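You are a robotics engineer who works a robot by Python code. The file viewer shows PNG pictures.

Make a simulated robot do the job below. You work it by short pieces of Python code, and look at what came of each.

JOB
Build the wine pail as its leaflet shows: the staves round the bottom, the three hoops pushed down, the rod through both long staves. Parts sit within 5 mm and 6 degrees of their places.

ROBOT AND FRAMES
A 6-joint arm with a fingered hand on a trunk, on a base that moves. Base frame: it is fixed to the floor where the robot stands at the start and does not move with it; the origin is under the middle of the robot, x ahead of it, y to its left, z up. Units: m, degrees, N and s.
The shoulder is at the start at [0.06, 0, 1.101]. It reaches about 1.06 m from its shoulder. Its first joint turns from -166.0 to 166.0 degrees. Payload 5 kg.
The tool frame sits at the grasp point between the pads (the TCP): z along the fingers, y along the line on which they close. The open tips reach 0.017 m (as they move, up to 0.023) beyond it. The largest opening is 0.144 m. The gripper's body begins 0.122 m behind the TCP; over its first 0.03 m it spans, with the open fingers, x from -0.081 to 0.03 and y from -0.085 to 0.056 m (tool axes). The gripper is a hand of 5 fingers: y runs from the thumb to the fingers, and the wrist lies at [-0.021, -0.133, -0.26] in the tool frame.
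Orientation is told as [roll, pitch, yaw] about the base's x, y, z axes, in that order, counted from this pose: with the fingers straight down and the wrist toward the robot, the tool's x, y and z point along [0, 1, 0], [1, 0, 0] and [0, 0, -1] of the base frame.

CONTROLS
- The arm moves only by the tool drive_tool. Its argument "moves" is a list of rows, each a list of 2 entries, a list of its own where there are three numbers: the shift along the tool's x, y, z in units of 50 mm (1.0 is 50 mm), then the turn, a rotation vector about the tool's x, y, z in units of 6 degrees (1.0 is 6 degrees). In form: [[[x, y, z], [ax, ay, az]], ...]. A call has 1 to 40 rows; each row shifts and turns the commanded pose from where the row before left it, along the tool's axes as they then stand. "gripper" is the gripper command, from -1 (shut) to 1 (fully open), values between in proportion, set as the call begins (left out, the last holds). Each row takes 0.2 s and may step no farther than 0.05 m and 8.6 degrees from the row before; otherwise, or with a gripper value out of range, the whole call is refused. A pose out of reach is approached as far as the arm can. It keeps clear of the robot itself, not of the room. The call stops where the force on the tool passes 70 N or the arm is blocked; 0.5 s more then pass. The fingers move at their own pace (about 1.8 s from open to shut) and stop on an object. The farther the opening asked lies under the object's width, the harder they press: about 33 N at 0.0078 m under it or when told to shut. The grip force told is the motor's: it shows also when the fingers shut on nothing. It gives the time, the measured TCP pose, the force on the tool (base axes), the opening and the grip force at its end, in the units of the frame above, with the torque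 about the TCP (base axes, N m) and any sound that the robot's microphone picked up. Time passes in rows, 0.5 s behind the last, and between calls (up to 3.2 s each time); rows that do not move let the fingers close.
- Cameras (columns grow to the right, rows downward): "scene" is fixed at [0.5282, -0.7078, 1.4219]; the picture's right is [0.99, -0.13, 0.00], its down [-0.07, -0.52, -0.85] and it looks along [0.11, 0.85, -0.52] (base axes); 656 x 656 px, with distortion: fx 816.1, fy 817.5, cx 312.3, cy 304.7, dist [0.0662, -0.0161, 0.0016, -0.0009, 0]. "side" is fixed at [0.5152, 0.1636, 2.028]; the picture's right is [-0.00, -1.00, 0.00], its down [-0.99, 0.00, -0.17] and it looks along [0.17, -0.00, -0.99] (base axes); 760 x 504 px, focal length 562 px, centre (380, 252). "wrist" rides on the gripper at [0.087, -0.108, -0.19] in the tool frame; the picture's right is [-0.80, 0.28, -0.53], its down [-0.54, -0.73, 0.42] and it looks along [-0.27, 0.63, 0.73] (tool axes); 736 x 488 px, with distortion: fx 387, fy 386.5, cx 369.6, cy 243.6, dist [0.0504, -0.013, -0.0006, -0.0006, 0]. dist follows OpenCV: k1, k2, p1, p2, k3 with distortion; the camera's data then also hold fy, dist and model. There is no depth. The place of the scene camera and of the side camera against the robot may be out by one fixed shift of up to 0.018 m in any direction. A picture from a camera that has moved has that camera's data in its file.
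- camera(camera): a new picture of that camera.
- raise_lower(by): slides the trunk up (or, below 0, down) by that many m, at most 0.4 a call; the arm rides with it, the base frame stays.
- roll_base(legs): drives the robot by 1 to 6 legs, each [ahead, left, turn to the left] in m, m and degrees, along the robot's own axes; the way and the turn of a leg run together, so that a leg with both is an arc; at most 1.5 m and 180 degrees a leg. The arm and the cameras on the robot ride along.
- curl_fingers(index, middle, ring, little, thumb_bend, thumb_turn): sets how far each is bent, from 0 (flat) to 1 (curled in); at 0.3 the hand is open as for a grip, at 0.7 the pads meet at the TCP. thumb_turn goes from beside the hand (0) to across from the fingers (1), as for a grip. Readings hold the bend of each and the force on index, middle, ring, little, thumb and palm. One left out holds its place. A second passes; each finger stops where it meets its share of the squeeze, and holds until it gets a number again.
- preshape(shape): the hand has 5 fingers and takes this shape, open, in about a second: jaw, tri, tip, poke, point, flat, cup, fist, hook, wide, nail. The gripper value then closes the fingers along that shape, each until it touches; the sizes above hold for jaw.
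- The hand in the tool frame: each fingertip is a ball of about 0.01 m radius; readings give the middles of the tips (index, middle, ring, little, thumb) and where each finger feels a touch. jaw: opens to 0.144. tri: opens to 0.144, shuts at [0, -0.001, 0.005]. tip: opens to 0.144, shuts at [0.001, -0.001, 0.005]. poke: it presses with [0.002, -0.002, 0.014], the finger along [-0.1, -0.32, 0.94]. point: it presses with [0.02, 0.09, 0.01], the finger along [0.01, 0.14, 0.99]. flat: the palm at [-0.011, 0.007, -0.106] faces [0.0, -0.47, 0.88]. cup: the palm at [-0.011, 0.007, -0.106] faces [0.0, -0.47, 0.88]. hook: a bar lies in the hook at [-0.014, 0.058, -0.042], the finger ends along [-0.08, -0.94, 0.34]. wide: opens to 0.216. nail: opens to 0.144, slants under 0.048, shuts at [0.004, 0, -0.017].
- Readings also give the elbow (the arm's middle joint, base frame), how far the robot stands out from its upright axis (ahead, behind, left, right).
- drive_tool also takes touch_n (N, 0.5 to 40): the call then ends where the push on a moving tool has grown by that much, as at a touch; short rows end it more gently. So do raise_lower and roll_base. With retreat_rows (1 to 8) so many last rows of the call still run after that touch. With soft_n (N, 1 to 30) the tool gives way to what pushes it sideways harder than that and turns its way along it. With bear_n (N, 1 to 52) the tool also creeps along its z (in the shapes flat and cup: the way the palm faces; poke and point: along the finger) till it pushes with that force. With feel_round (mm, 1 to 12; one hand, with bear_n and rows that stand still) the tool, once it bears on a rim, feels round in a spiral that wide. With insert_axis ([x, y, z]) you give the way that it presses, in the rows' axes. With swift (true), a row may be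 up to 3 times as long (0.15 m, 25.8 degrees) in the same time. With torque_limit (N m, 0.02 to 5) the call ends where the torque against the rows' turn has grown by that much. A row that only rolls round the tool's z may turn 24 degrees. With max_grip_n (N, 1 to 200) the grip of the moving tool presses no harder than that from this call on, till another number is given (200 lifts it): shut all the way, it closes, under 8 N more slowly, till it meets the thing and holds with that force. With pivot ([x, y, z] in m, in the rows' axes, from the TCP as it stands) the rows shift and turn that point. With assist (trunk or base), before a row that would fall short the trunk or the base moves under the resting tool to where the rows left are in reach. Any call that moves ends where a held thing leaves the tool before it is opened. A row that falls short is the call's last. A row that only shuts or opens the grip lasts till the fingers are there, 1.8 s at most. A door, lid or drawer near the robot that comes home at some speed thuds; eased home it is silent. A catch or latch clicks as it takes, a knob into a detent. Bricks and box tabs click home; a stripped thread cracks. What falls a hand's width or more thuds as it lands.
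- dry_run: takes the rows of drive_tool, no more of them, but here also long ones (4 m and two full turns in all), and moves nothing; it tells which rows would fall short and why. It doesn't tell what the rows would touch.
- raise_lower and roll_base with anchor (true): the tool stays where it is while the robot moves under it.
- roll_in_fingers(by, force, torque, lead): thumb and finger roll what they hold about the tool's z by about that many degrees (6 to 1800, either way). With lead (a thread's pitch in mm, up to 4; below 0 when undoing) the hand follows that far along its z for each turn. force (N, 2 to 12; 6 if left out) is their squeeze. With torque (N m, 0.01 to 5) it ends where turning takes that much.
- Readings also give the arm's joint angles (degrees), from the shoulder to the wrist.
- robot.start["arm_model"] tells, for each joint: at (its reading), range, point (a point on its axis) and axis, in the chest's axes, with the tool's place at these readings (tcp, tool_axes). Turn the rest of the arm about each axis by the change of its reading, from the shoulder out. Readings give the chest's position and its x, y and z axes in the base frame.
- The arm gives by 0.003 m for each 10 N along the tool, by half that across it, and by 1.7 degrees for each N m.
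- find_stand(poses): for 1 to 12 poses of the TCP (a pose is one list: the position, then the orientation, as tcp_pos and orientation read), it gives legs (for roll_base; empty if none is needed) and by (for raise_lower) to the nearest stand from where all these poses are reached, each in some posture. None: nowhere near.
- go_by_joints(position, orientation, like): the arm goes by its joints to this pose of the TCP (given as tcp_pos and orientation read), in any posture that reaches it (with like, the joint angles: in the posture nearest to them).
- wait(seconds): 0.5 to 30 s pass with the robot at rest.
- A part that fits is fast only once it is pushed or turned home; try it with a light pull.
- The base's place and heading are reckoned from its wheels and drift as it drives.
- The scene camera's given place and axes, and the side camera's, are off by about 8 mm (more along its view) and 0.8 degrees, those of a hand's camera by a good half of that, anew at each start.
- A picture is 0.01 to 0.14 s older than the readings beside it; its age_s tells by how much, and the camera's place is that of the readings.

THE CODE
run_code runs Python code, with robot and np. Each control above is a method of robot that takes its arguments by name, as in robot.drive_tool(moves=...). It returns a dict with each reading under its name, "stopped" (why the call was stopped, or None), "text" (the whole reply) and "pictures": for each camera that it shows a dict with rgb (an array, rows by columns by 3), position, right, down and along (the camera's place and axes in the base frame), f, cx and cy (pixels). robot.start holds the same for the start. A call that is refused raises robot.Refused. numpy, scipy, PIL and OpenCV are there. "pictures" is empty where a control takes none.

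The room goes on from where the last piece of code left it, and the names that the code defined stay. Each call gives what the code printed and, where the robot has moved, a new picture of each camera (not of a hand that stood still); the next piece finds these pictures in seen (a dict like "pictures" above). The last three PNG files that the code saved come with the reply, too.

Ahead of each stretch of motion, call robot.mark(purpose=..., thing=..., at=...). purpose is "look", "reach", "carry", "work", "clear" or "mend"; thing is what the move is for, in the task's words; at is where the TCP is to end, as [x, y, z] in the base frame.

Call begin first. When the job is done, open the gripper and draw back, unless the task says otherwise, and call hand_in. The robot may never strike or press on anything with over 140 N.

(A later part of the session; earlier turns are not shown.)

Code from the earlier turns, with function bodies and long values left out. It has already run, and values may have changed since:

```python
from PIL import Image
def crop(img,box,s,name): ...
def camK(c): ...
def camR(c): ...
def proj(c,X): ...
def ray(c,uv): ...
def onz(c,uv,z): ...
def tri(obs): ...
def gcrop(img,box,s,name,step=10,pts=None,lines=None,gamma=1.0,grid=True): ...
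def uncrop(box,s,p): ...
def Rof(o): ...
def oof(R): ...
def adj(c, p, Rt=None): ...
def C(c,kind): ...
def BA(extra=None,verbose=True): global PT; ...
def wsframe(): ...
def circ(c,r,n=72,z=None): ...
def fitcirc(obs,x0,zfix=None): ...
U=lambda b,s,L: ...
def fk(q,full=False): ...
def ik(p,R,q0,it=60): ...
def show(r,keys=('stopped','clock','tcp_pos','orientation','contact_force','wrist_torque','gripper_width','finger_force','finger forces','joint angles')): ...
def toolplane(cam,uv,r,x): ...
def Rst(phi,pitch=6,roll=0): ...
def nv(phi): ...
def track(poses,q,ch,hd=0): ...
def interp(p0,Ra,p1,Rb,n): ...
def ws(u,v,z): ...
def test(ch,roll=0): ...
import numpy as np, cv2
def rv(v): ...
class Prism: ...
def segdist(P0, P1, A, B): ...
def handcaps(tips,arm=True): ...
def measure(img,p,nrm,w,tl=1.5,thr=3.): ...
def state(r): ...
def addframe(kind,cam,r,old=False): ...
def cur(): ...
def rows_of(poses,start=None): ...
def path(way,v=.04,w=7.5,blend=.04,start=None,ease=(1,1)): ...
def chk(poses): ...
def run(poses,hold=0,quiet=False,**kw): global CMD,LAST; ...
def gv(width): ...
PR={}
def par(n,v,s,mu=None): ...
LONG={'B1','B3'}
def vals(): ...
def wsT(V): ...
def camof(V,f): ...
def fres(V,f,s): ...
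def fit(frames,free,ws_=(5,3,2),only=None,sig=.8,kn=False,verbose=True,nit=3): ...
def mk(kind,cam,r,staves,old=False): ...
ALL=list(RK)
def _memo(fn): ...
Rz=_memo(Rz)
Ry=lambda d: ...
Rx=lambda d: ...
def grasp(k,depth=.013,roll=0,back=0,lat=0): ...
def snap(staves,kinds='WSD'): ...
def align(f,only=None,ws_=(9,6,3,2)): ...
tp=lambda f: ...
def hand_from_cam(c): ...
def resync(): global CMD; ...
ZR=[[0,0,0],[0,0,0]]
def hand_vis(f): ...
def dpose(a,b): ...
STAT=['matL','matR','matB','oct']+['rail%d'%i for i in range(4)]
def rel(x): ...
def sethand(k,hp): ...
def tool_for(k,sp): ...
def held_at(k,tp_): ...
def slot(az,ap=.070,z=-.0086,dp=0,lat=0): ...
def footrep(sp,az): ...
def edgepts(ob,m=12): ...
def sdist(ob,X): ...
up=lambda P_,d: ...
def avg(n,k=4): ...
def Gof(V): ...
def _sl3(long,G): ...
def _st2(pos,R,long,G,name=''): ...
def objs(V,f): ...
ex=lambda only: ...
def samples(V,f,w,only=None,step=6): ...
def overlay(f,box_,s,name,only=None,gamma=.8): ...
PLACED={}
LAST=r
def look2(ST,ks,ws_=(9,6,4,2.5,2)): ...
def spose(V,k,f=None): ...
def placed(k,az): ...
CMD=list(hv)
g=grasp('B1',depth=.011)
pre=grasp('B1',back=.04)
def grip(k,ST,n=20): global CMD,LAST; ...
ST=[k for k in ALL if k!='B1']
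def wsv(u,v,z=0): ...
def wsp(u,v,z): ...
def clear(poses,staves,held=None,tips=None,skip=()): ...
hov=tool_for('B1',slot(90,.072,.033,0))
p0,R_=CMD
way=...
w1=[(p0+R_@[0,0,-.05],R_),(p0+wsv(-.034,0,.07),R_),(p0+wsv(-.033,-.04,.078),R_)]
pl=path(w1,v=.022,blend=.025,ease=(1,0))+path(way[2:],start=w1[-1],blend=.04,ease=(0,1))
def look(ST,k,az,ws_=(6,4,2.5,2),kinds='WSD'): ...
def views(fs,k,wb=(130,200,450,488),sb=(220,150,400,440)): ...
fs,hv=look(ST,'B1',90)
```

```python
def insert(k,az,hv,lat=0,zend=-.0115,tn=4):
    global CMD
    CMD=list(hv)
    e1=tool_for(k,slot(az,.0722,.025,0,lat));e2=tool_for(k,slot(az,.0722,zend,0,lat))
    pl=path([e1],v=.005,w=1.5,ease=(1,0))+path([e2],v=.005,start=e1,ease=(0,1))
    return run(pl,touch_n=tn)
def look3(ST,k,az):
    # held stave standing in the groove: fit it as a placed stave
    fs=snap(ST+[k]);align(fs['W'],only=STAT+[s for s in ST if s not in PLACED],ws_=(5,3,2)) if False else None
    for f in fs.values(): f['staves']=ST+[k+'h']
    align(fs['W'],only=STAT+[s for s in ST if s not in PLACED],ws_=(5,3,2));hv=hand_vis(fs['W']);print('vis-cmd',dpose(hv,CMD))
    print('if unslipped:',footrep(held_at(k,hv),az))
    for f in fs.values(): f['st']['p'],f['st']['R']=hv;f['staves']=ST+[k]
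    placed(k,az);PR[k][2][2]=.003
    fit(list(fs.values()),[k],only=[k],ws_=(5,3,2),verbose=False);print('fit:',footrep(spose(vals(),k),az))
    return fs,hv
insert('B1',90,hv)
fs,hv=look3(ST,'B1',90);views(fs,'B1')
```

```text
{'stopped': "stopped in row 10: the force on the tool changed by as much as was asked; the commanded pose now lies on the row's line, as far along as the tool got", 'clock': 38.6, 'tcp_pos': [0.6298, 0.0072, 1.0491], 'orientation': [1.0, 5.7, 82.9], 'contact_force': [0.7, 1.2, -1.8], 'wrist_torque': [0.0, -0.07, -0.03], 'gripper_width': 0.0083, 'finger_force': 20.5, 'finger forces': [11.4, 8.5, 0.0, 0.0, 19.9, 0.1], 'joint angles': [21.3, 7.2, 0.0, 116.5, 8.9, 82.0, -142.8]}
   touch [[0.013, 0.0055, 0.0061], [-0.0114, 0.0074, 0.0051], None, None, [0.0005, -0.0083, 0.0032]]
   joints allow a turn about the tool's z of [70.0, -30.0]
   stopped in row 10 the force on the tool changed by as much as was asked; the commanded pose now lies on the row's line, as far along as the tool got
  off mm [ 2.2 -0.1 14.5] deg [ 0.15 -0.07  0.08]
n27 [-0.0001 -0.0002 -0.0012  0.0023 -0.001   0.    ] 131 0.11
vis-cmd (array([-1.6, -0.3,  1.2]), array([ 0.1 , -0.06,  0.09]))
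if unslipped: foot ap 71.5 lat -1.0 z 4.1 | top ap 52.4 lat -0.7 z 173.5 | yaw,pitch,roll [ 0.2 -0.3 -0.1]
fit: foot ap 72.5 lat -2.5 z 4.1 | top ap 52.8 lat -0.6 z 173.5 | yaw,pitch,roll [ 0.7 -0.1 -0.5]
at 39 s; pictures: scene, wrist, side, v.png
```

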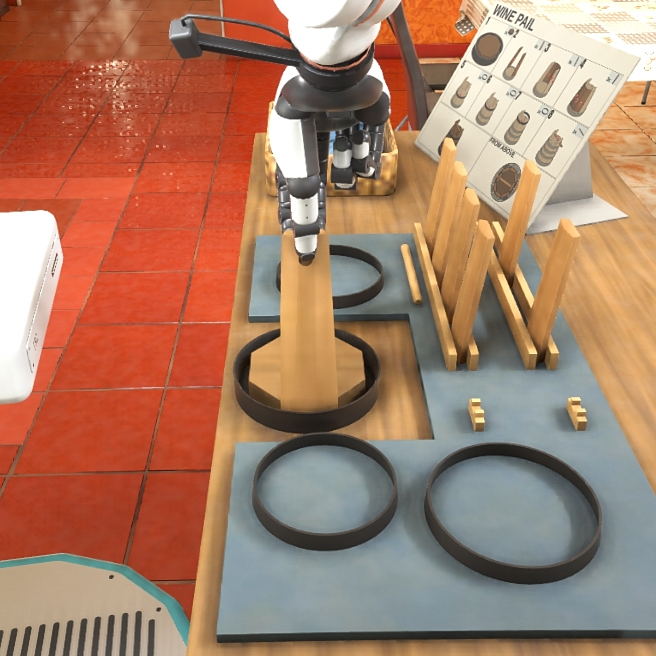

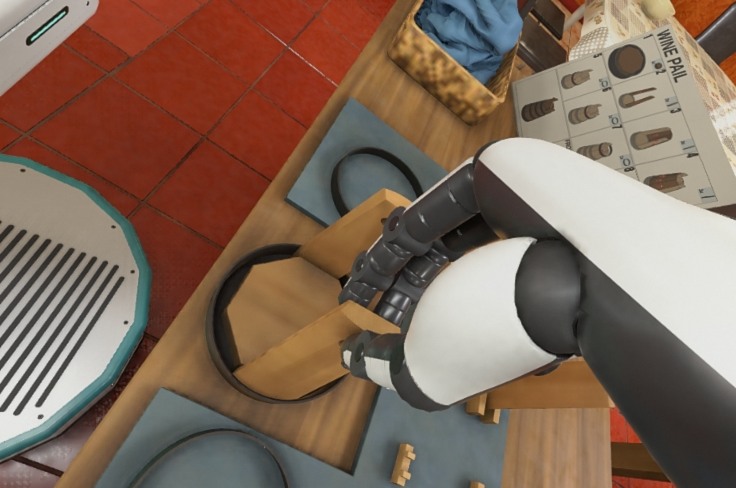

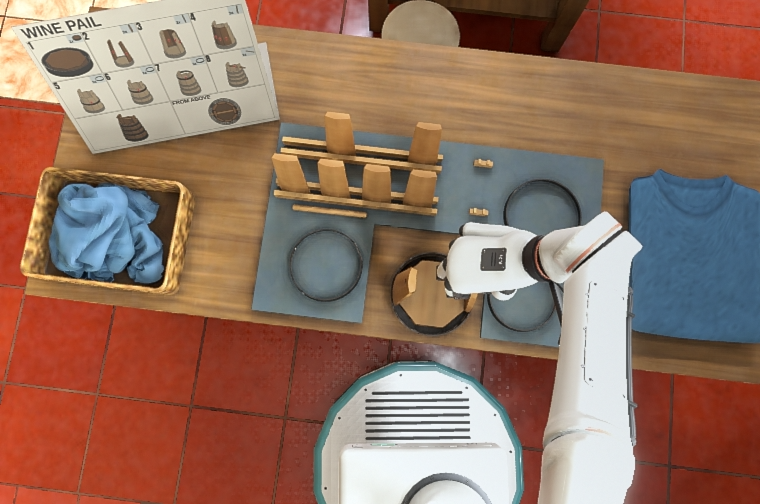

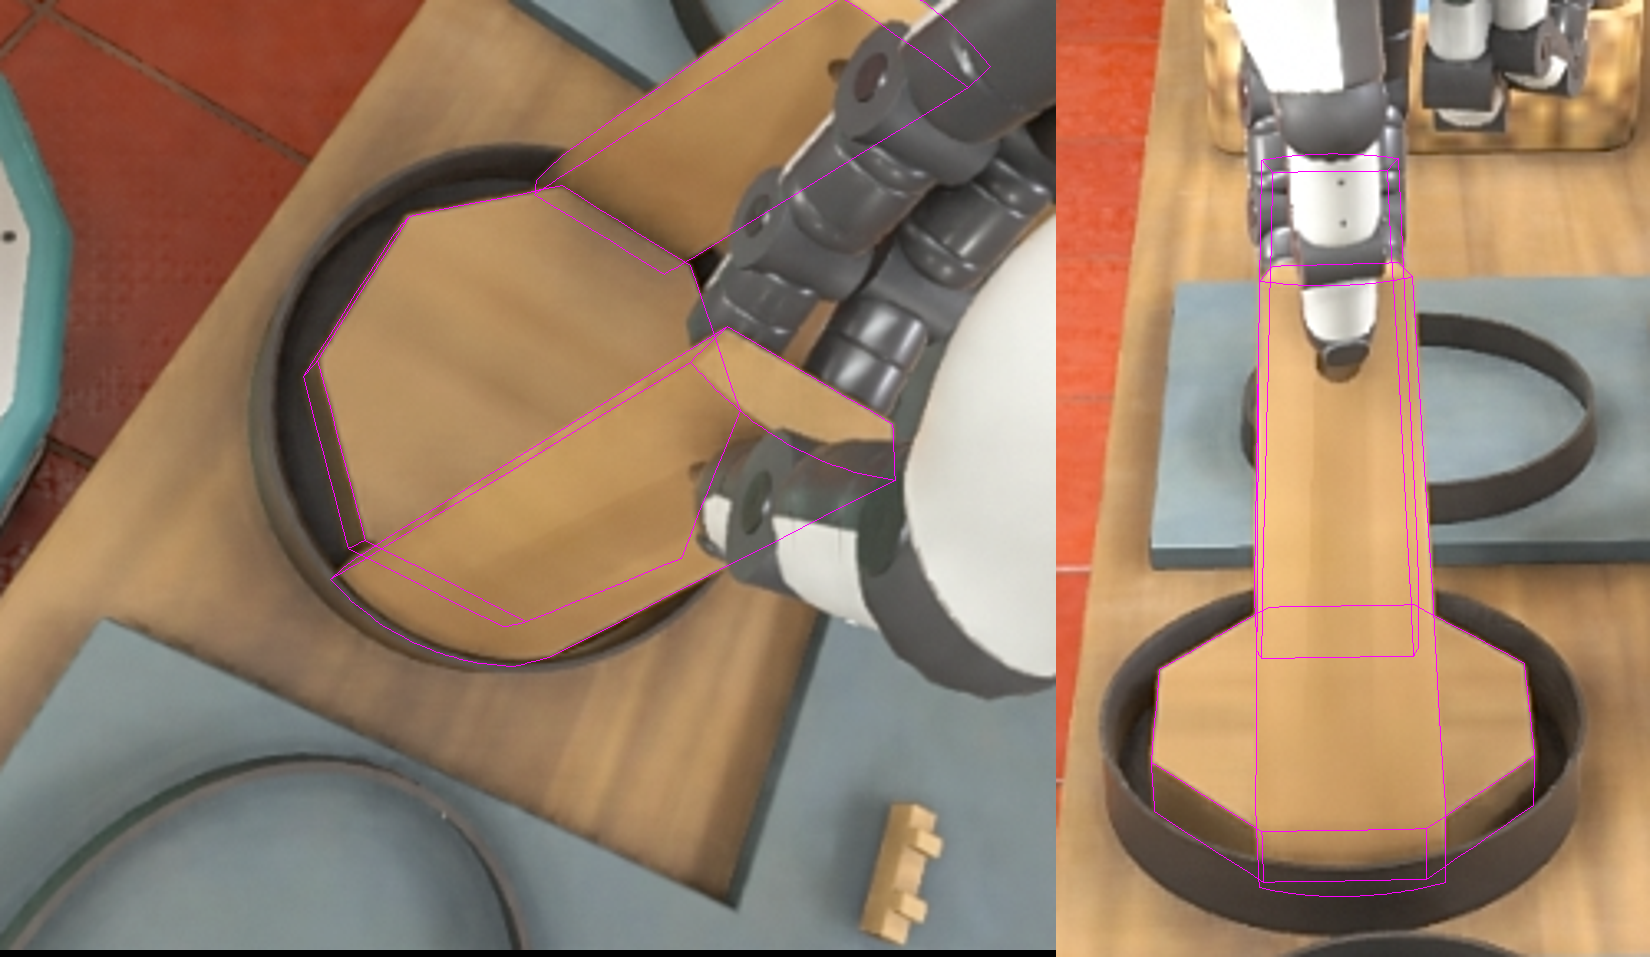

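```python
sethand('B1',hv);CMD=list(hv)
e1=tool_for('B1',slot(90,.0724,.001,0,0));e2=tool_for('B1',slot(90,.0724,-.0112,0,0))
run(path([e1],v=.003,ease=(0,0))+path([e2],v=.004,start=e1,ease=(0,1)),touch_n=7)
fs,hv=look3(ST,'B1',90);views(fs,'B1')
```

```text
{'stopped': None, 'clock': 40.2, 'tcp_pos': [0.6303, 0.0084, 1.038], 'orientation': [1.4, 5.6, 82.5], 'contact_force': [0.7, -0.8, 2.5], 'wrist_torque': [-0.03, -0.03, -0.04], 'gripper_width': 0.0083, 'finger_force': 19.9, 'finger forces': [10.6, 8.9, 0.1, 0.0, 19.8, 0.0], 'joint angles': [21.2, 8.4, 0.0, 117.2, 10.1, 79.9, -142.3]}
   touch [[0.0129, 0.0059, 0.0059], [-0.012, 0.0075, 0.0052], None, None, [-0.0009, -0.008, 0.0041]]
   joints allow a turn about the tool's z of [70.0, -30.0]
  off mm [2.3 1.1 3.1] deg [ 0.04 -0.1   0.19]
n30 [ 0.0006  0.0011 -0.0006  0.0005 -0.0014  0.0006] 118 0.1
vis-cmd (array([-0.2,  0.9,  1.5]), array([ 0.  , -0.09,  0.1 ]))
if unslipped: foot ap 71.5 lat -0.0 z -9.7 | top ap 51.7 lat 0.2 z 159.7 | yaw,pitch,roll [ 0.1 -0.  -0.1]
fit: foot ap 72.5 lat -2.1 z -8.5 | top ap 52.2 lat -0.1 z 160.8 | yaw,pitch,roll [ 0.6  0.2 -0.6]
at 40 s; pictures: scene, wrist, side, v.png
```

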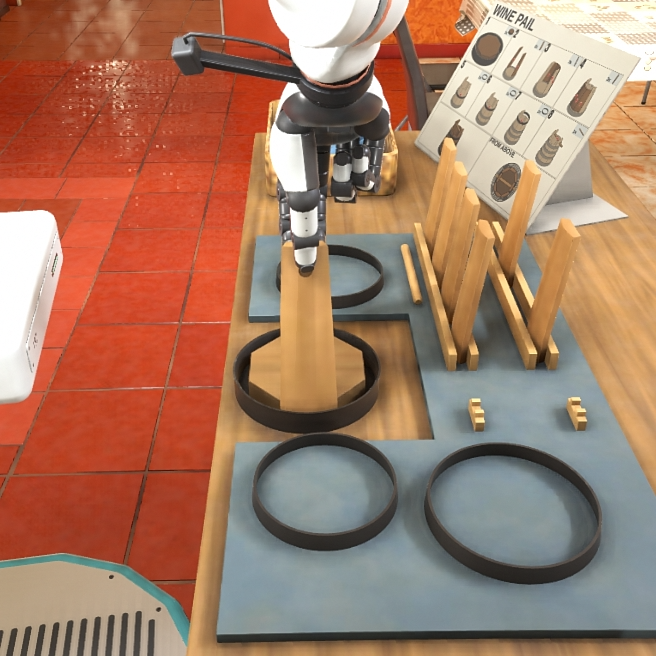

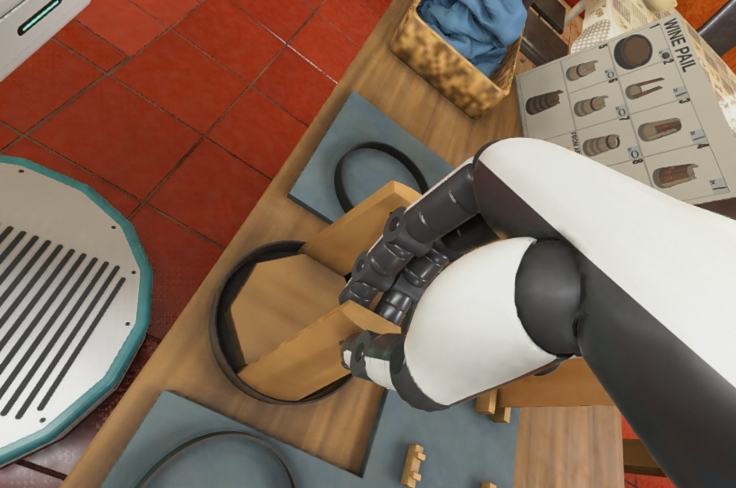

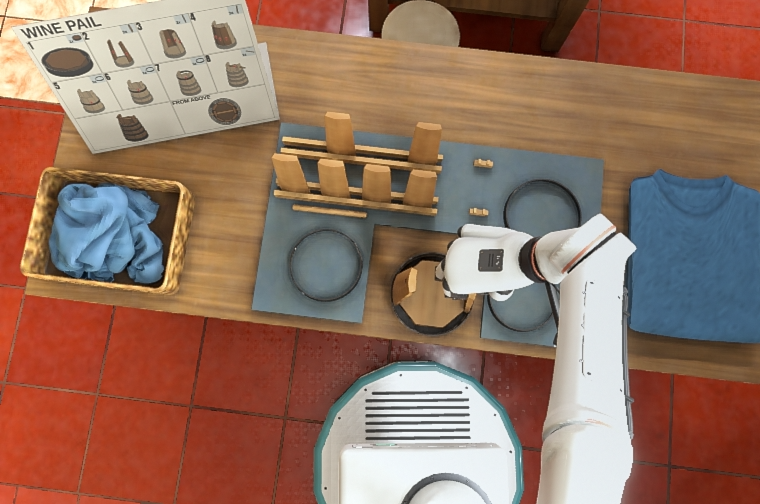

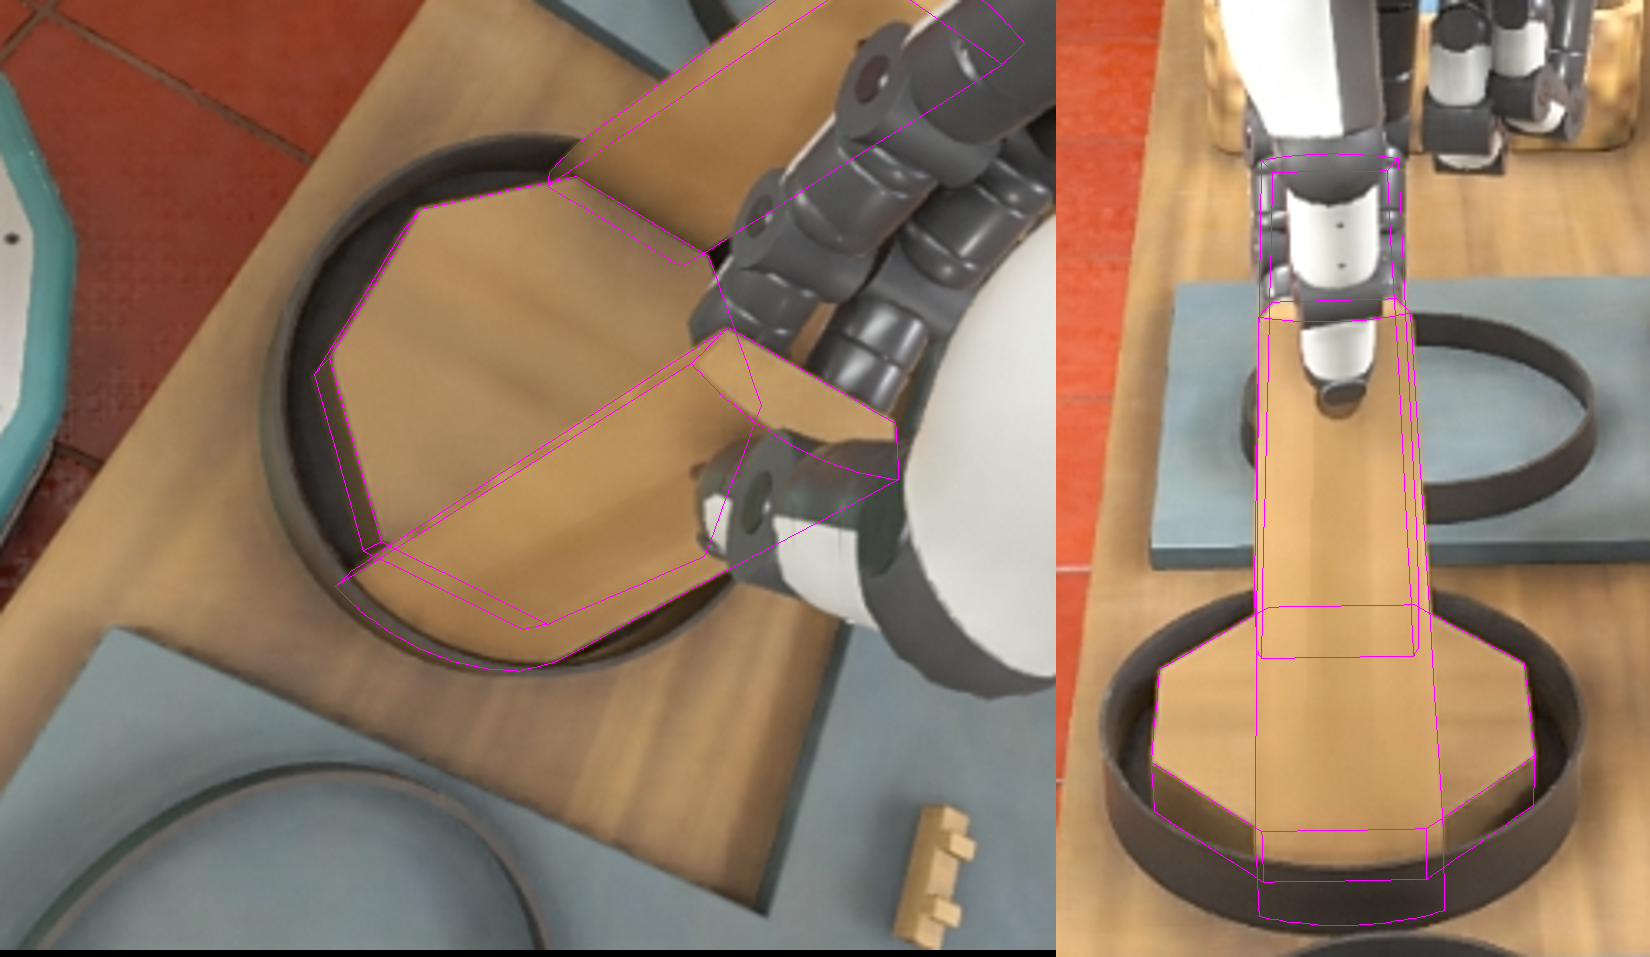

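```python
CMD=list(hv)
robot.mark(purpose='clear',thing='long stave',at=list(map(float,CMD[0]+[0,0,.05])))
r=robot.drive_tool(moves=[ZR],gripper=gv(.042));LAST=r
run(path([(CMD[0]+CMD[1]@[0,0,-.05],CMD[1])],v=.03))
ST=list(ALL);placed('B1',90)
fs,hv=look2(ST,['B1','B3'],ws_=(5,3,2));views(fs,'B1')
```

```text
{'stopped': None, 'clock': 43.1, 'tcp_pos': [0.6312, 0.013, 1.0852], 'orientation': [1.4, 5.6, 82.4], 'contact_force': [-0.4, 0.3, -0.3], 'wrist_torque': [0.03, 0.02, -0.03], 'gripper_width': 0.0424, 'finger_force': 0.0, 'finger forces': [0.1, 0.0, 0.0, 0.0, 0.0, 0.0], 'joint angles': [20.6, 4.8, 0.0, 113.9, 6.3, 87.0, -140.7]}
   joints allow a turn about the tool's z of [70.0, -30.0]
  off mm [ 1.5  0.1 -1. ] deg [ 0.03 -0.02 -0.02]
n33 [ 0.      0.0007 -0.0008  0.0011 -0.0001 -0.0003] 112 0.1
vis-reading (array([-1.2, -0.7,  0.8]), array([0.04, 0.02, 0.08])) vis-cmd (array([ 0.3, -0.5, -0.2]), array([ 0.07, -0.  ,  0.07]))
B1 foot ap 72.5 lat -2.0 z -8.7 | top ap 52.6 lat -1.6 z 160.6 | yaw,pitch,roll [ 0.6  0.  -0.1]
B3 foot ap 72.6 lat -1.6 z -8.7 | top ap 52.1 lat -1.4 z 160.6 | yaw,pitch,roll [0.9 0.2 0. ]
at 43 s; pictures: scene, wrist, side, v.png
```

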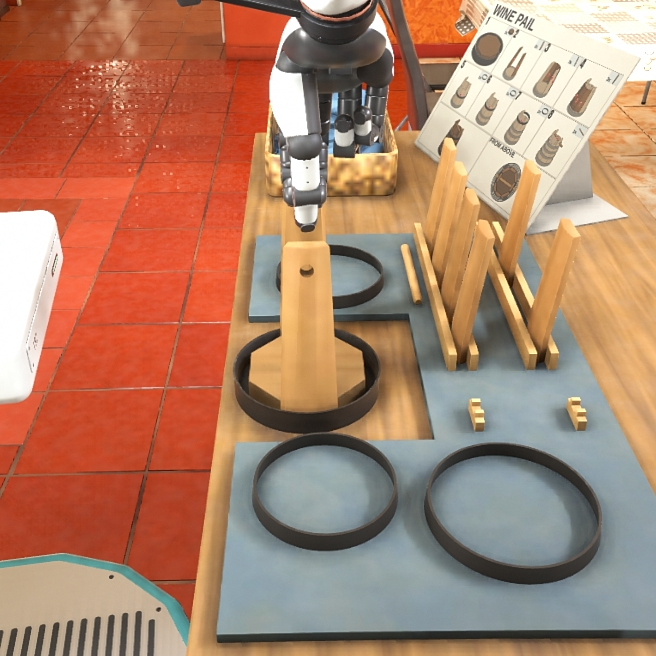

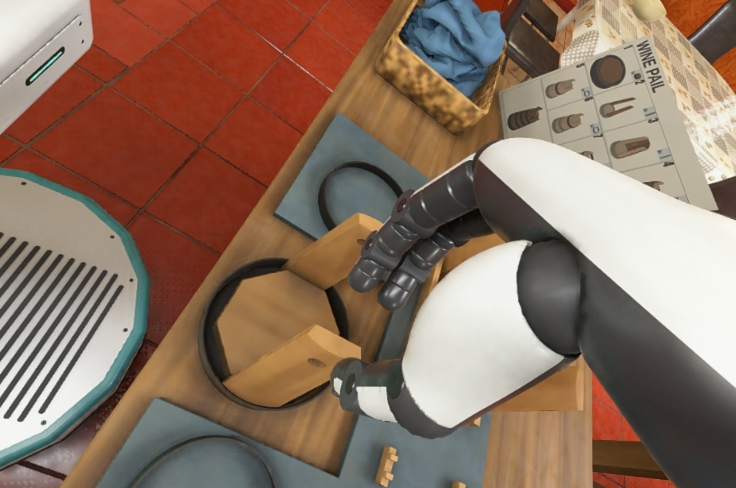

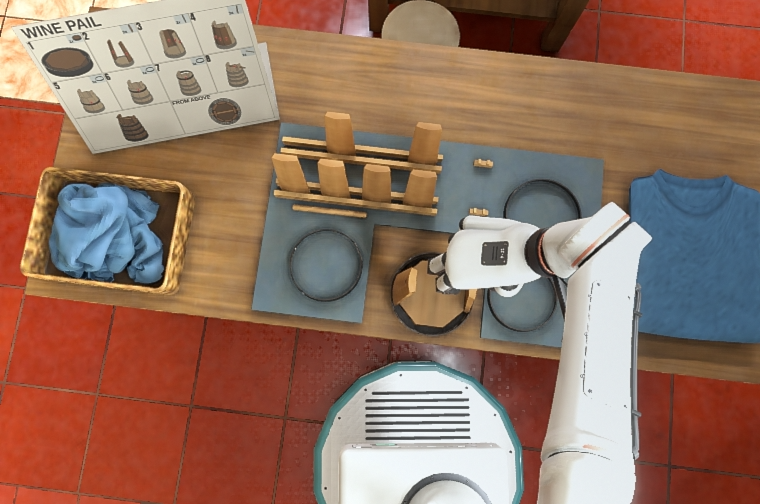

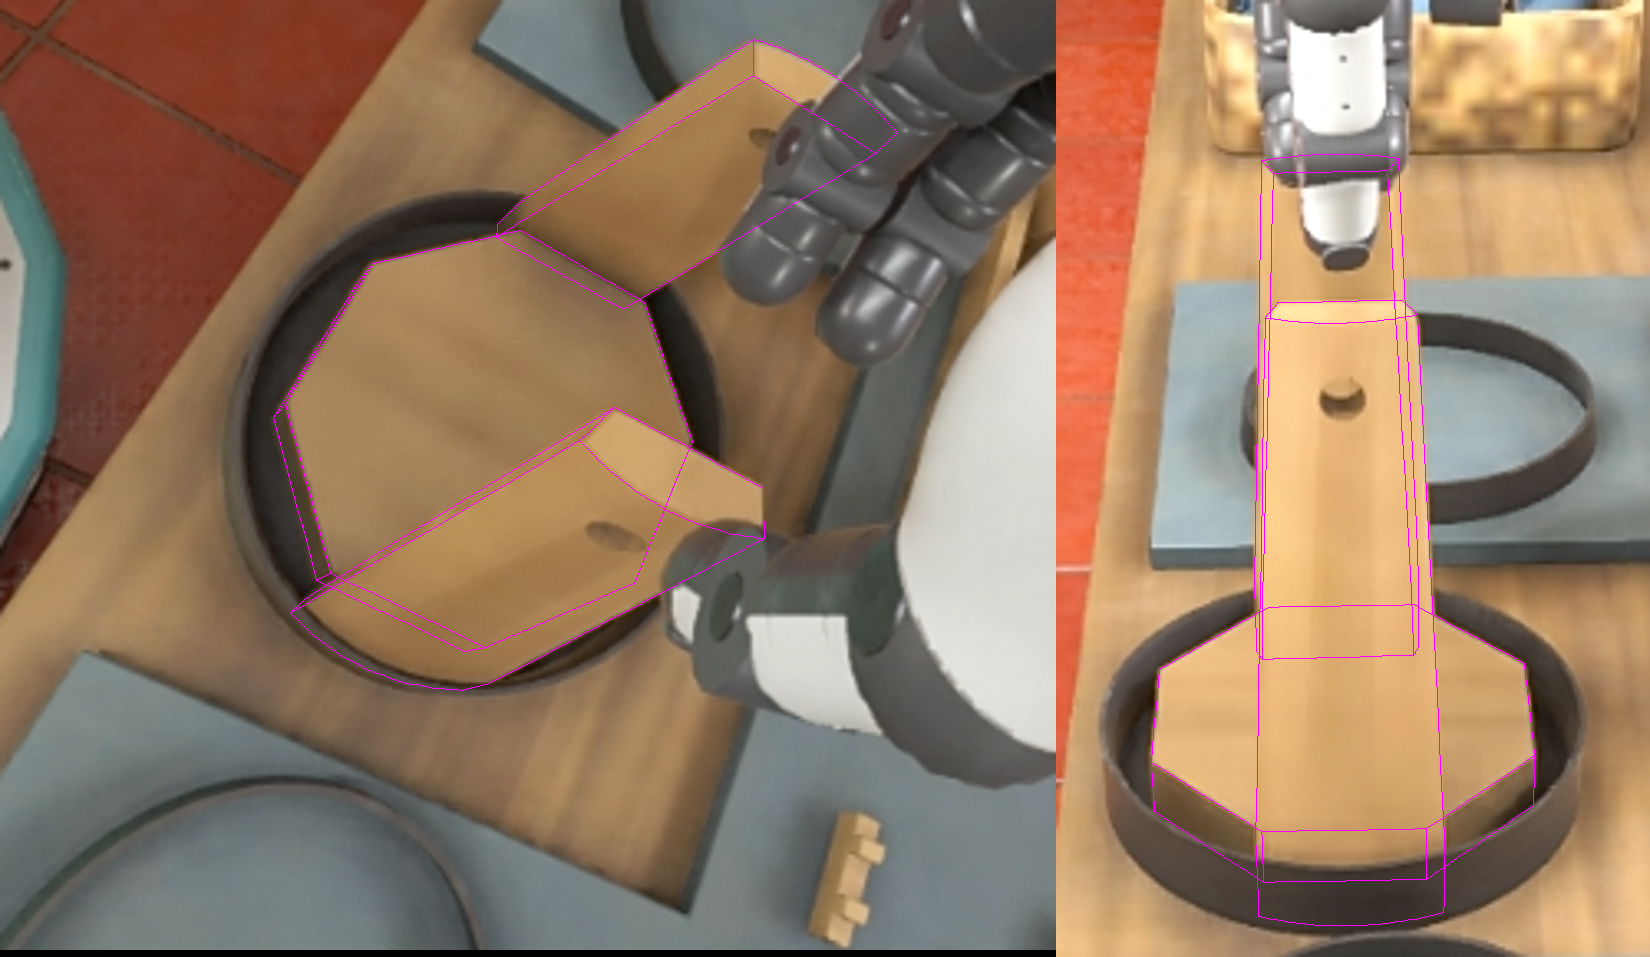

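```python
CMD=list(hv)
TC=np.array([[0.012,0.016,0.0055],[-0.0125,0.016,0.005],[-0.036,-0.01,-0.082],[-0.052,-0.0115,-0.09],[0,-0.015,0.004]])
TO=TC.copy();TO[:2,1]=.029;TO[4,1]=-.029
def slot(az,ap=.070,z=-.0086,dp=0,lat=0,dy=0):
    V=vals();o,R=wsT(V);Gg=Gof(V);phi=V['ws'][2]+az;Rr=Rz(float(phi+dy))@Ry(dp)
    return o-nv(phi)*ap+nv(phi+90)*lat+[0,0,z]-Rr@np.array([-Gg['k']*Gg['Hs'],0,-Gg['Hs']]),Rr
LAT=-.0018;DY=.7
def sl(az,ap,z,dp=0,lat=None): return tool_for(HK,slot(az,ap,z,dp,LAT if lat is None else lat,DY))
for ro in (12,20,26):
    HK='B4';g=grasp(HK,roll=ro,depth=.014);sethand(HK,g);S_=[k for k in ALL if k!=HK]
    print('roll',ro)
    pl=[sl(135,.085,.07,-2),sl(135,.0722,.033,-1),sl(135,.0722,-.0086)]
    T=track(pl,np.array([17,20,100,-5,95,-167.]),np.array(LAST['chest position']));print(T.round(1))
    clear(pl,S_,HK,TC);clear([pl[-1],(pl[-1][0]+[0,0,.07],pl[-1][1])],S_,None,TO)
```

```text
roll 12
[[   9.9   29.6   85.2  -26.8  119.2 -176.3    0.     0.1]
 [   8.6   29.5   90.6  -21.9  110.  -171.4    0.     0.1]
 [   8.1   31.7   93.4  -18.3  102.1 -168.1    0.     0.1]]
clear: [(('hand', 'B1'), -1.6, 0, 'f0'), (('B4', 'B1_f'), 0.4, 1, ''), (('B4', 'B1'), 0.4, 1, ''), (('B4', 'oct'), 2.3, 1, ''), (('hand', 'B3'), 10.2, 1, 'f1')]
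clear: [(('hand', 'B1'), 6.3, 0, 'f0'), (('hand', 'B3'), 8.0, 0, 'f1')]
roll 20
[[   7.6   34.3   79.8  -34.5  127.  -174.6    0.     0.1]
 [   6.3   34.2   85.1  -28.8  117.4 -168.5    0.     0.1]
 [   5.8   36.4   87.7  -24.9  109.3 -164.5    0.     0.1]]
clear: [(('hand', 'B1'), -1.4, 0, 'f0'), (('B4', 'B1_f'), 0.4, 1, ''), (('B4', 'B1'), 0.4, 1, ''), (('B4', 'oct'), 2.3, 1, ''), (('hand', 'B3'), 5.3, 1, 'f1')]
clear: [(('hand', 'B3'), 3.7, 0, 'f1'), (('hand', 'B1'), 6.5, 0, 'f0')]
roll 26
[[   6.1   38.1   75.6  -41.   133.8 -174.6    0.     0.1]
 [   4.8   38.    80.9  -34.4  123.6 -167.5    0.     0.1]
 [   4.3   40.3   83.3  -30.1  115.5 -162.9    0.     0.1]]
clear: [(('hand', 'B1'), -1.1, 0, 'f0'), (('B4', 'B1_f'), 0.4, 1, ''), (('B4', 'B1'), 0.4, 1, ''), (('B4', 'oct'), 2.3, 1, ''), (('hand', 'B3'), 6.3, 1, 'f1')]
clear: [(('hand', 'B3'), -0.4, 0, 'f1'), (('hand', 'B1'), 6.8, 0, 'f0')]
at 43 s; pictures: none, as the robot has not moved
```

```python
ch0=np.array(LAST['chest position']);print(ch0)
for ro,pi,dy in ((0,0,0),(10,0,0),(10,6,0),(10,-6,0),(15,0,0),(0,0,-.1),(6,0,-.1),(6,0,-.13)):
    HK='B4';g=grasp(HK,roll=ro,depth=.013,lat=-.003);g=(g[0],g[1]@Rx(pi));sethand(HK,g);S_=[k for k in ALL if k!=HK]
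    pl=[sl(135,.076,.075,0),sl(135,.0722,.033,0),sl(135,.0722,-.0086)]
    T=track(pl,np.array([17,20,100,-5,95,-167.]),ch0+[0,dy,0]);print(ro,pi,dy,'j7',T[:,5].round(1))
    if pi==0 and dy==0: clear(pl,S_,HK,TC);clear([pl[-1],(pl[-1][0]+[0,0,.07],pl[-1][1])],S_,None,TO)
for dy in (0,-.1):
  for ro in (0,-8):
    HK='B2';g=grasp(HK,roll=ro,depth=.013);sethand(HK,g)
    T=track([sl(180,.076,.075,0),sl(180,.0722,-.0086)],np.array([1.6,31,87,-34,113,147.]),ch0+[0,dy,0]);T2=track([g,up(g,.07)],np.array([-20,45,60,-30,55,15.]),ch0+[0,dy,0]);print(dy,ro,'180: j7',T[:,5].round(),'j6',T[:,4].round(),'B2 elbow',T2[:,2].round())
```

```text
[0.1658 0.0601 1.1706]
0 0 0 j7 [-179.  -177.2 -176.2]
clear: [(('hand', 'B1'), -0.9, 0, 'f0'), (('B4', 'B1'), 0.3, 1, ''), (('B4', 'B1_f'), 0.4, 1, ''), (('B4', 'oct'), 2.3, 1, ''), (('hand', 'B3'), 17.3, 1, 'f2')]
clear: [(('hand', 'B1'), 8.3, 0, 'f0'), (('hand', 'B3'), 13.9, 0, 'f1')]
10 0 0 j7 [-173.6 -170.9 -169.2]
clear: [(('hand', 'B1'), -0.1, 0, 'f0'), (('B4', 'B1'), 0.3, 1, ''), (('B4', 'B1_f'), 0.4, 1, ''), (('B4', 'oct'), 2.3, 1, ''), (('hand', 'B3'), 9.7, 1, 'f1')]
clear: [(('hand', 'B3'), 7.4, 0, 'f1'), (('hand', 'B1'), 8.3, 0, 'f0')]
10 6 0 j7 [-168.1 -165.6 -163.8]
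10 -6 0 j7 [-179.  -176.2 -174.4]
15 0 0 j7 [-171.8 -168.7 -166.5]
clear: [(('hand', 'B1'), -0.0, 0, 'f0'), (('B4', 'B1'), 0.3, 1, ''), (('B4', 'B1_f'), 0.4, 1, ''), (('B4', 'oct'), 2.3, 1, ''), (('hand', 'B3'), 5.1, 1, 'f1')]
clear: [(('hand', 'B3'), 4.4, 0, 'f1'), (('hand', 'B1'), 8.4, 0, 'f0')]
0 0 -0.1 j7 [-167.8 -166.7 -166.4]
6 0 -0.1 j7 [-164.5 -162.9 -162.1]
6 0 -0.13 j7 [-161.3 -159.9 -159.2]
0 0 180: j7 [147. 153.] j6 [118. 104.] B2 elbow [70. 66.]
0 -8 180: j7 [139. 145.] j6 [118. 104.] B2 elbow [66. 61.]
-0.1 0 180: j7 [156. 162.] j6 [118. 104.] B2 elbow [59. 54.]
-0.1 -8 180: j7 [149. 154.] j6 [116. 102.] B2 elbow [51. 45.]
at 43 s; pictures: none, as the robot has not moved
```

```python
def approach(k,via,ST,**gk):
    global CMD,HK
    HK=k;g=grasp(k,**gk);pre=grasp(k,back=.022,**gk);pre2=grasp(k,back=.05,**gk)
    robot.mark(purpose='reach',thing='short stave',at=list(map(float,g[0])))
    pl=path(via+[pre2,pre]);chk(pl);clear([tuple(CMD)]+pl+[g],ST);return pl,g
def finish_grip(k,g,ST,curl=False):
    global CMD,LAST
    f=snap(ST,'W')['W'];align(f,only=STAT+[s for s in ST if s not in PLACED],ws_=(8,5,3,2));hv=hand_vis(f);print('vis-cmd',dpose(hv,CMD))
    assert np.linalg.norm(hv[0]-CMD[0])<.009
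    CMD=list(hv);run(path([g],v=.015,ease=(0,1)),quiet=True)
    f=snap(ST,'W')['W'];align(f,only=STAT+[s for s in ST if s not in PLACED],ws_=(5,3,2));hv=hand_vis(f);print('vis-cmd',dpose(hv,CMD));print('in hand',sethand(k,hv));CMD=list(hv)
    r=robot.curl_fingers(index=.85,middle=.85,thumb_bend=.85) if curl else robot.drive_tool(moves=[ZR],gripper=-1,max_grip_n=20)
    LAST=r;show(r);print(r['fingertips'],r['bend'])
    PR[k+'h'][0]+=[-.001,-.0005,0,-1,1,-.7]
GK=dict(roll=4,depth=.013,lat=-.003)
pl,g=approach('B2',[(np.array([.70,.06,1.10]),Rz(-25.)@CMD[1])],ST,**GK)
run(pl);finish_grip('B2',g,ST)
```

```text
rows 15 q min [ -14.    5.   70.  -23.   41. -137.] max [ 20.  41. 114.  19.  85.  18.] err 0.0 smin 0.084 dq 16.0
clear: [(('hand', 'B2'), 14.5, 14, 'th')]
{'stopped': None, 'clock': 47.0, 'tcp_pos': [0.9681, 0.2412, 1.0128], 'orientation': [3.8, 7.7, -7.7], 'contact_force': [0.9, -0.3, 0.5], 'wrist_torque': [0.01, -0.01, -0.03], 'gripper_width': 0.0424, 'finger_force': 0.0, 'finger forces': [0.0, 0.0, 0.0, 0.0, 0.0, 0.0], 'joint angles': [-13.7, 41.4, 0.0, 71.3, -23.5, 45.5, 18.2]}
   joints allow a turn about the tool's z of [60.0, -80.0]
  off mm [ 2.2 -1.8 -2.2] deg [-0.25  0.04 -0.25]
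n36 [-0.0008  0.0003 -0.0001 -0.0016  0.      0.0008] 390 0.23
vis-cmd (array([ 1.3, -1.7, -2. ]), array([-0.25, -0.09, -0.12]))
n37 [ 0.0003 -0.0004  0.0009 -0.0024 -0.0018 -0.001 ] 386 0.21
vis-cmd (array([ 0.3, -0. , -0.2]), array([-0.23, -0.03, -0.12]))
in hand [ 0.004   0.0061 -0.0088  0.5928 -6.61   -3.8202]
{'stopped': None, 'clock': 49.6, 'tcp_pos': [0.9633, 0.2447, 0.9935], 'orientation': [3.8, 7.7, -7.7], 'contact_force': [0.0, -0.4, 0.2], 'wrist_torque': [-0.01, 0.0, -0.01], 'gripper_width': 0.0091, 'finger_force': 20.4, 'finger forces': [6.5, 2.8, 0.1, 0.1, 9.3, 0.0], 'joint angles': [-14.0, 42.0, 0.0, 73.2, -23.6, 42.7, 20.2]}
   mean force [0.1, -0.01, 0.02]
   touch [[0.0138, 0.0055, 0.0059], [-0.0124, 0.0061, 0.0062], None, None, [0.0006, -0.009, 0.0039]]
   joints allow a turn about the tool's z of [60.0, -80.0]
[[0.0122, 0.0123, 0.0057], [-0.0111, 0.0144, 0.0053], [-0.0346, -0.0105, -0.0799], [-0.0511, -0.0111, -0.0888], [0.0002, -0.0178, 0.0036]] [0.67, 0.68, 0.96, 0.97, 0.67, 1.0]
at 50 s; pictures: scene, wrist, side
```

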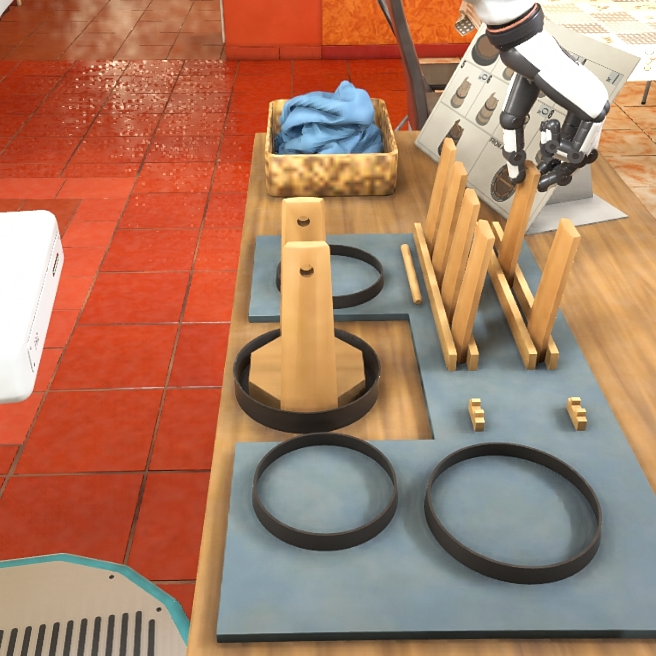

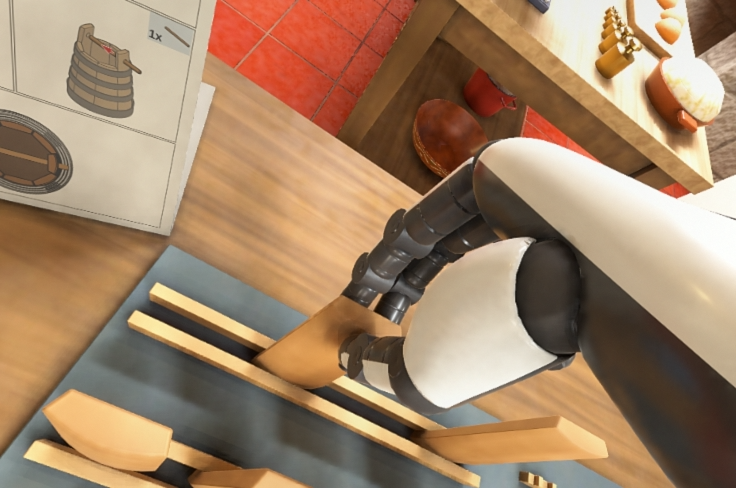

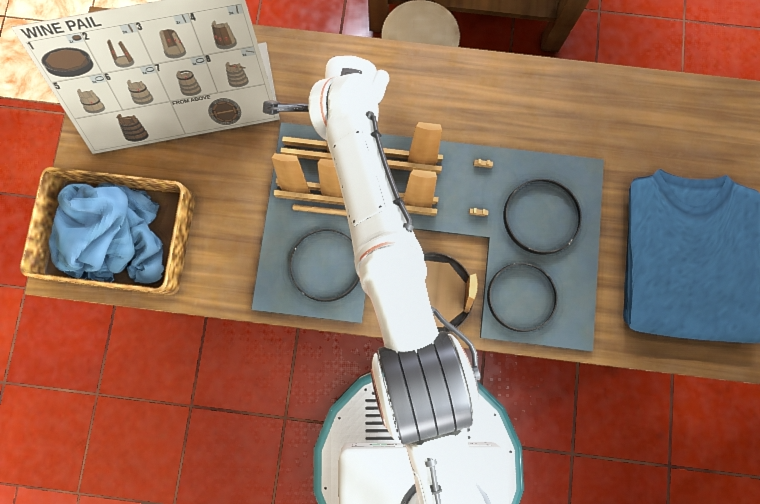

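```python
ST=[k for k in ALL if k!='B2'];p0,R_=CMD;ax=held_at('B2',CMD)[1]@np.array([.117,0,1.])
robot.mark(purpose='carry',thing='short stave',at=list(map(float,sl(135,.0722,-.0086)[0])))
w1=[(p0+ax*.045,R_),(p0+wsv(-.030,-.02,.075),R_),(p0+wsv(-.035,-.07,.085),R_),(p0+wsv(-.035,-.165,.085),R_)]
pl=path(w1,v=.03,blend=.03);chk(pl);clear([tuple(CMD)]+pl+[(p0+wsv(-.035,-.27,.085),R_)],ST,'B2')
run(pl)
r=robot.roll_base(legs=[[-0.010,-0.103,0]]);LAST=r;show(r);print(r['robot x, y, heading'],r['chest position'])
```

```text
rows 10 q min [-14.  25.  70. -24.  44.  -2.] max [  0.  42.  88. -12.  48.  19.] err 0.0 smin 0.084 dq 5.0
clear: [(('B2', 'rail2'), -3.6, 0, ''), (('B2', 'matB'), 4.2, 0, ''), (('B2', 'rail3'), 4.5, 0, '')]
{'stopped': None, 'clock': 52.7, 'tcp_pos': [0.907, 0.084, 1.078], 'orientation': [3.9, 8.0, -7.6], 'contact_force': [0.1, -0.2, -0.8], 'wrist_torque': [-0.02, -0.03, 0.01], 'gripper_width': 0.0072, 'finger_force': 19.1, 'finger forces': [12.2, 8.0, 0.1, 0.1, 19.9, 0.1], 'joint angles': [0.2, 25.2, 0.0, 87.4, -12.1, 44.3, -2.3]}
   touch [[0.0129, 0.0051, 0.0061], [-0.0129, 0.006, 0.0049], None, None, [0.0014, -0.0093, 0.0039]]
   joints allow a turn about the tool's z of [90.0, -100.0]
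  off mm [ 0.1 -0.4 -0. ] deg [ 0.11  0.35 -0.04]
{'stopped': None, 'clock': 54.2, 'tcp_pos': [0.8976, -0.0203, 1.0771], 'orientation': [3.9, 8.0, -7.7], 'contact_force': [-0.6, -0.1, -1.2], 'wrist_torque': [0.01, -0.01, 0.02], 'gripper_width': 0.0073, 'finger_force': 20.9, 'finger forces': [13.1, 7.2, 0.0, 0.0, 20.4, 0.1], 'joint angles': [0.2, 25.2, 0.0, 87.4, -12.1, 44.3, -2.3]}
   touch [[0.0119, 0.0057, 0.0059], [-0.0121, 0.0049, 0.0052], None, None, [0.001, -0.0087, 0.004]]
[0.1531, -0.0432, 0.2] [0.1575, -0.0432, 1.1705]
at 54 s; pictures: scene, wrist, side
```

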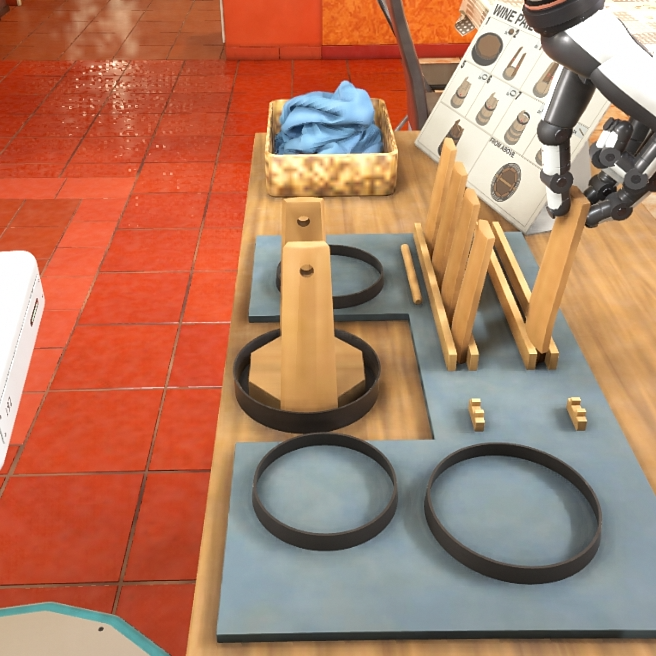

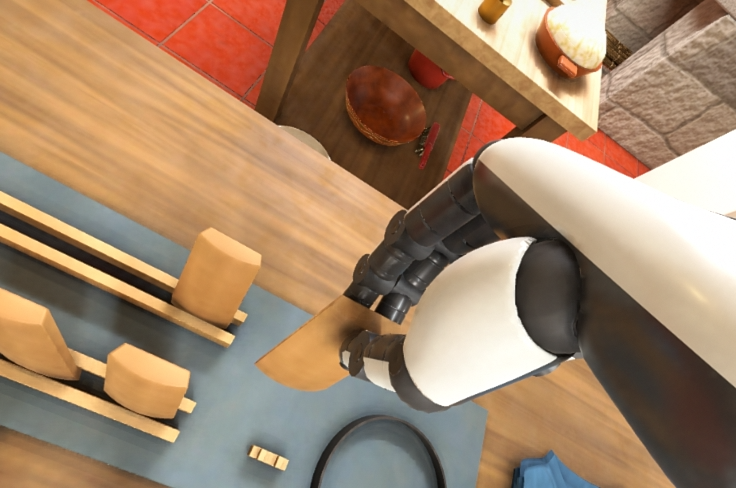

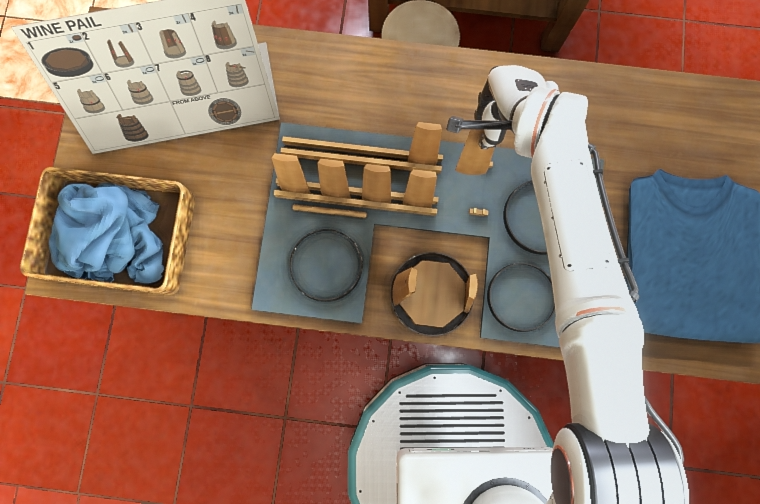

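```python
CMD=list(cur())
fs,hv=look(ST,'B2',0,ws_=(9,6,4,2.5,2));CMD=list(hv)
def sl(az,ap,z,dp=0,lat=0,dr=0):
    V=vals();Gg=Gof(V);p,R=slot(az,ap,z,dp,LAT+lat,DY);F=np.array([-Gg['k']*Gg['Hs'],0,-Gg['Hs']]);R2=R@Rx(dr)
    return tool_for(HK,(p+R@F-R2@F,R2))
hov=sl(135,.074,.030,0,-.003,1)
way=[(CMD[0]+wsv(-.09,0,-.005),Rz(70.)@CMD[1]),sl(135,.095,.06,0,-.03,1),hov]
pl=path(way,blend=.03);chk(pl);clear([tuple(CMD)]+pl,ST,'B2');clear([hov,sl(135,.0722,.02),sl(135,.0722,-.0086)],ST,'B2')
overlay(fs['W'],(130,200,450,488),3,'a.png',only=['B2h'])
```

```text
n38 [-0.0019  0.0005 -0.0001 -0.002  -0.0015  0.0009] 374 0.2
vis-reading (array([-0.6,  1. ,  0.3]), array([ 0.04, -0.13,  0.14])) vis-cmd (array([-0.6,  1. ,  0.3]), array([ 0.04, -0.13,  0.14]))
[('W', 61, np.float64(0.39)), ('S', 113, np.float64(0.22)), ('D', 14, np.float64(0.32))]
B2h [ 0.004   0.0047 -0.0084  1.8493 -6.9107 -5.2189] +- [0.0002 0.0002 0.0003 0.2167 0.0953 0.1386]
yaw from tips 3.6
foot ap -252.7 lat -44.7 z 84.4 | top ap -275.0 lat -41.0 z 253.4 | yaw,pitch,roll [ 1.4  0.9 -1.1]
rows 21 q min [  -1.   24.   84.  -13.   44. -162.] max [  7.  30.  95.  14. 107.  -7.] err 0.0 smin 0.096 dq 13.0
clear: [(('B2', 'B1'), 4.2, 20, ''), (('hand', 'B1'), 5.3, 20, 'f0'), (('B2', 'B1_f'), 6.8, 20, ''), (('B2', 'oct'), 10.6, 20, ''), (('hand', 'B3'), 12.1, 20, 'f1')]
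clear: [(('B2', 'B1'), 0.3, 1, ''), (('B2', 'B1_f'), 0.4, 1, ''), (('hand', 'B1'), 2.1, 0, 'f0'), (('B2', 'oct'), 2.3, 1, ''), (('hand', 'B3'), 12.7, 0, 'f1')]
at 54 s; pictures: a.png
```

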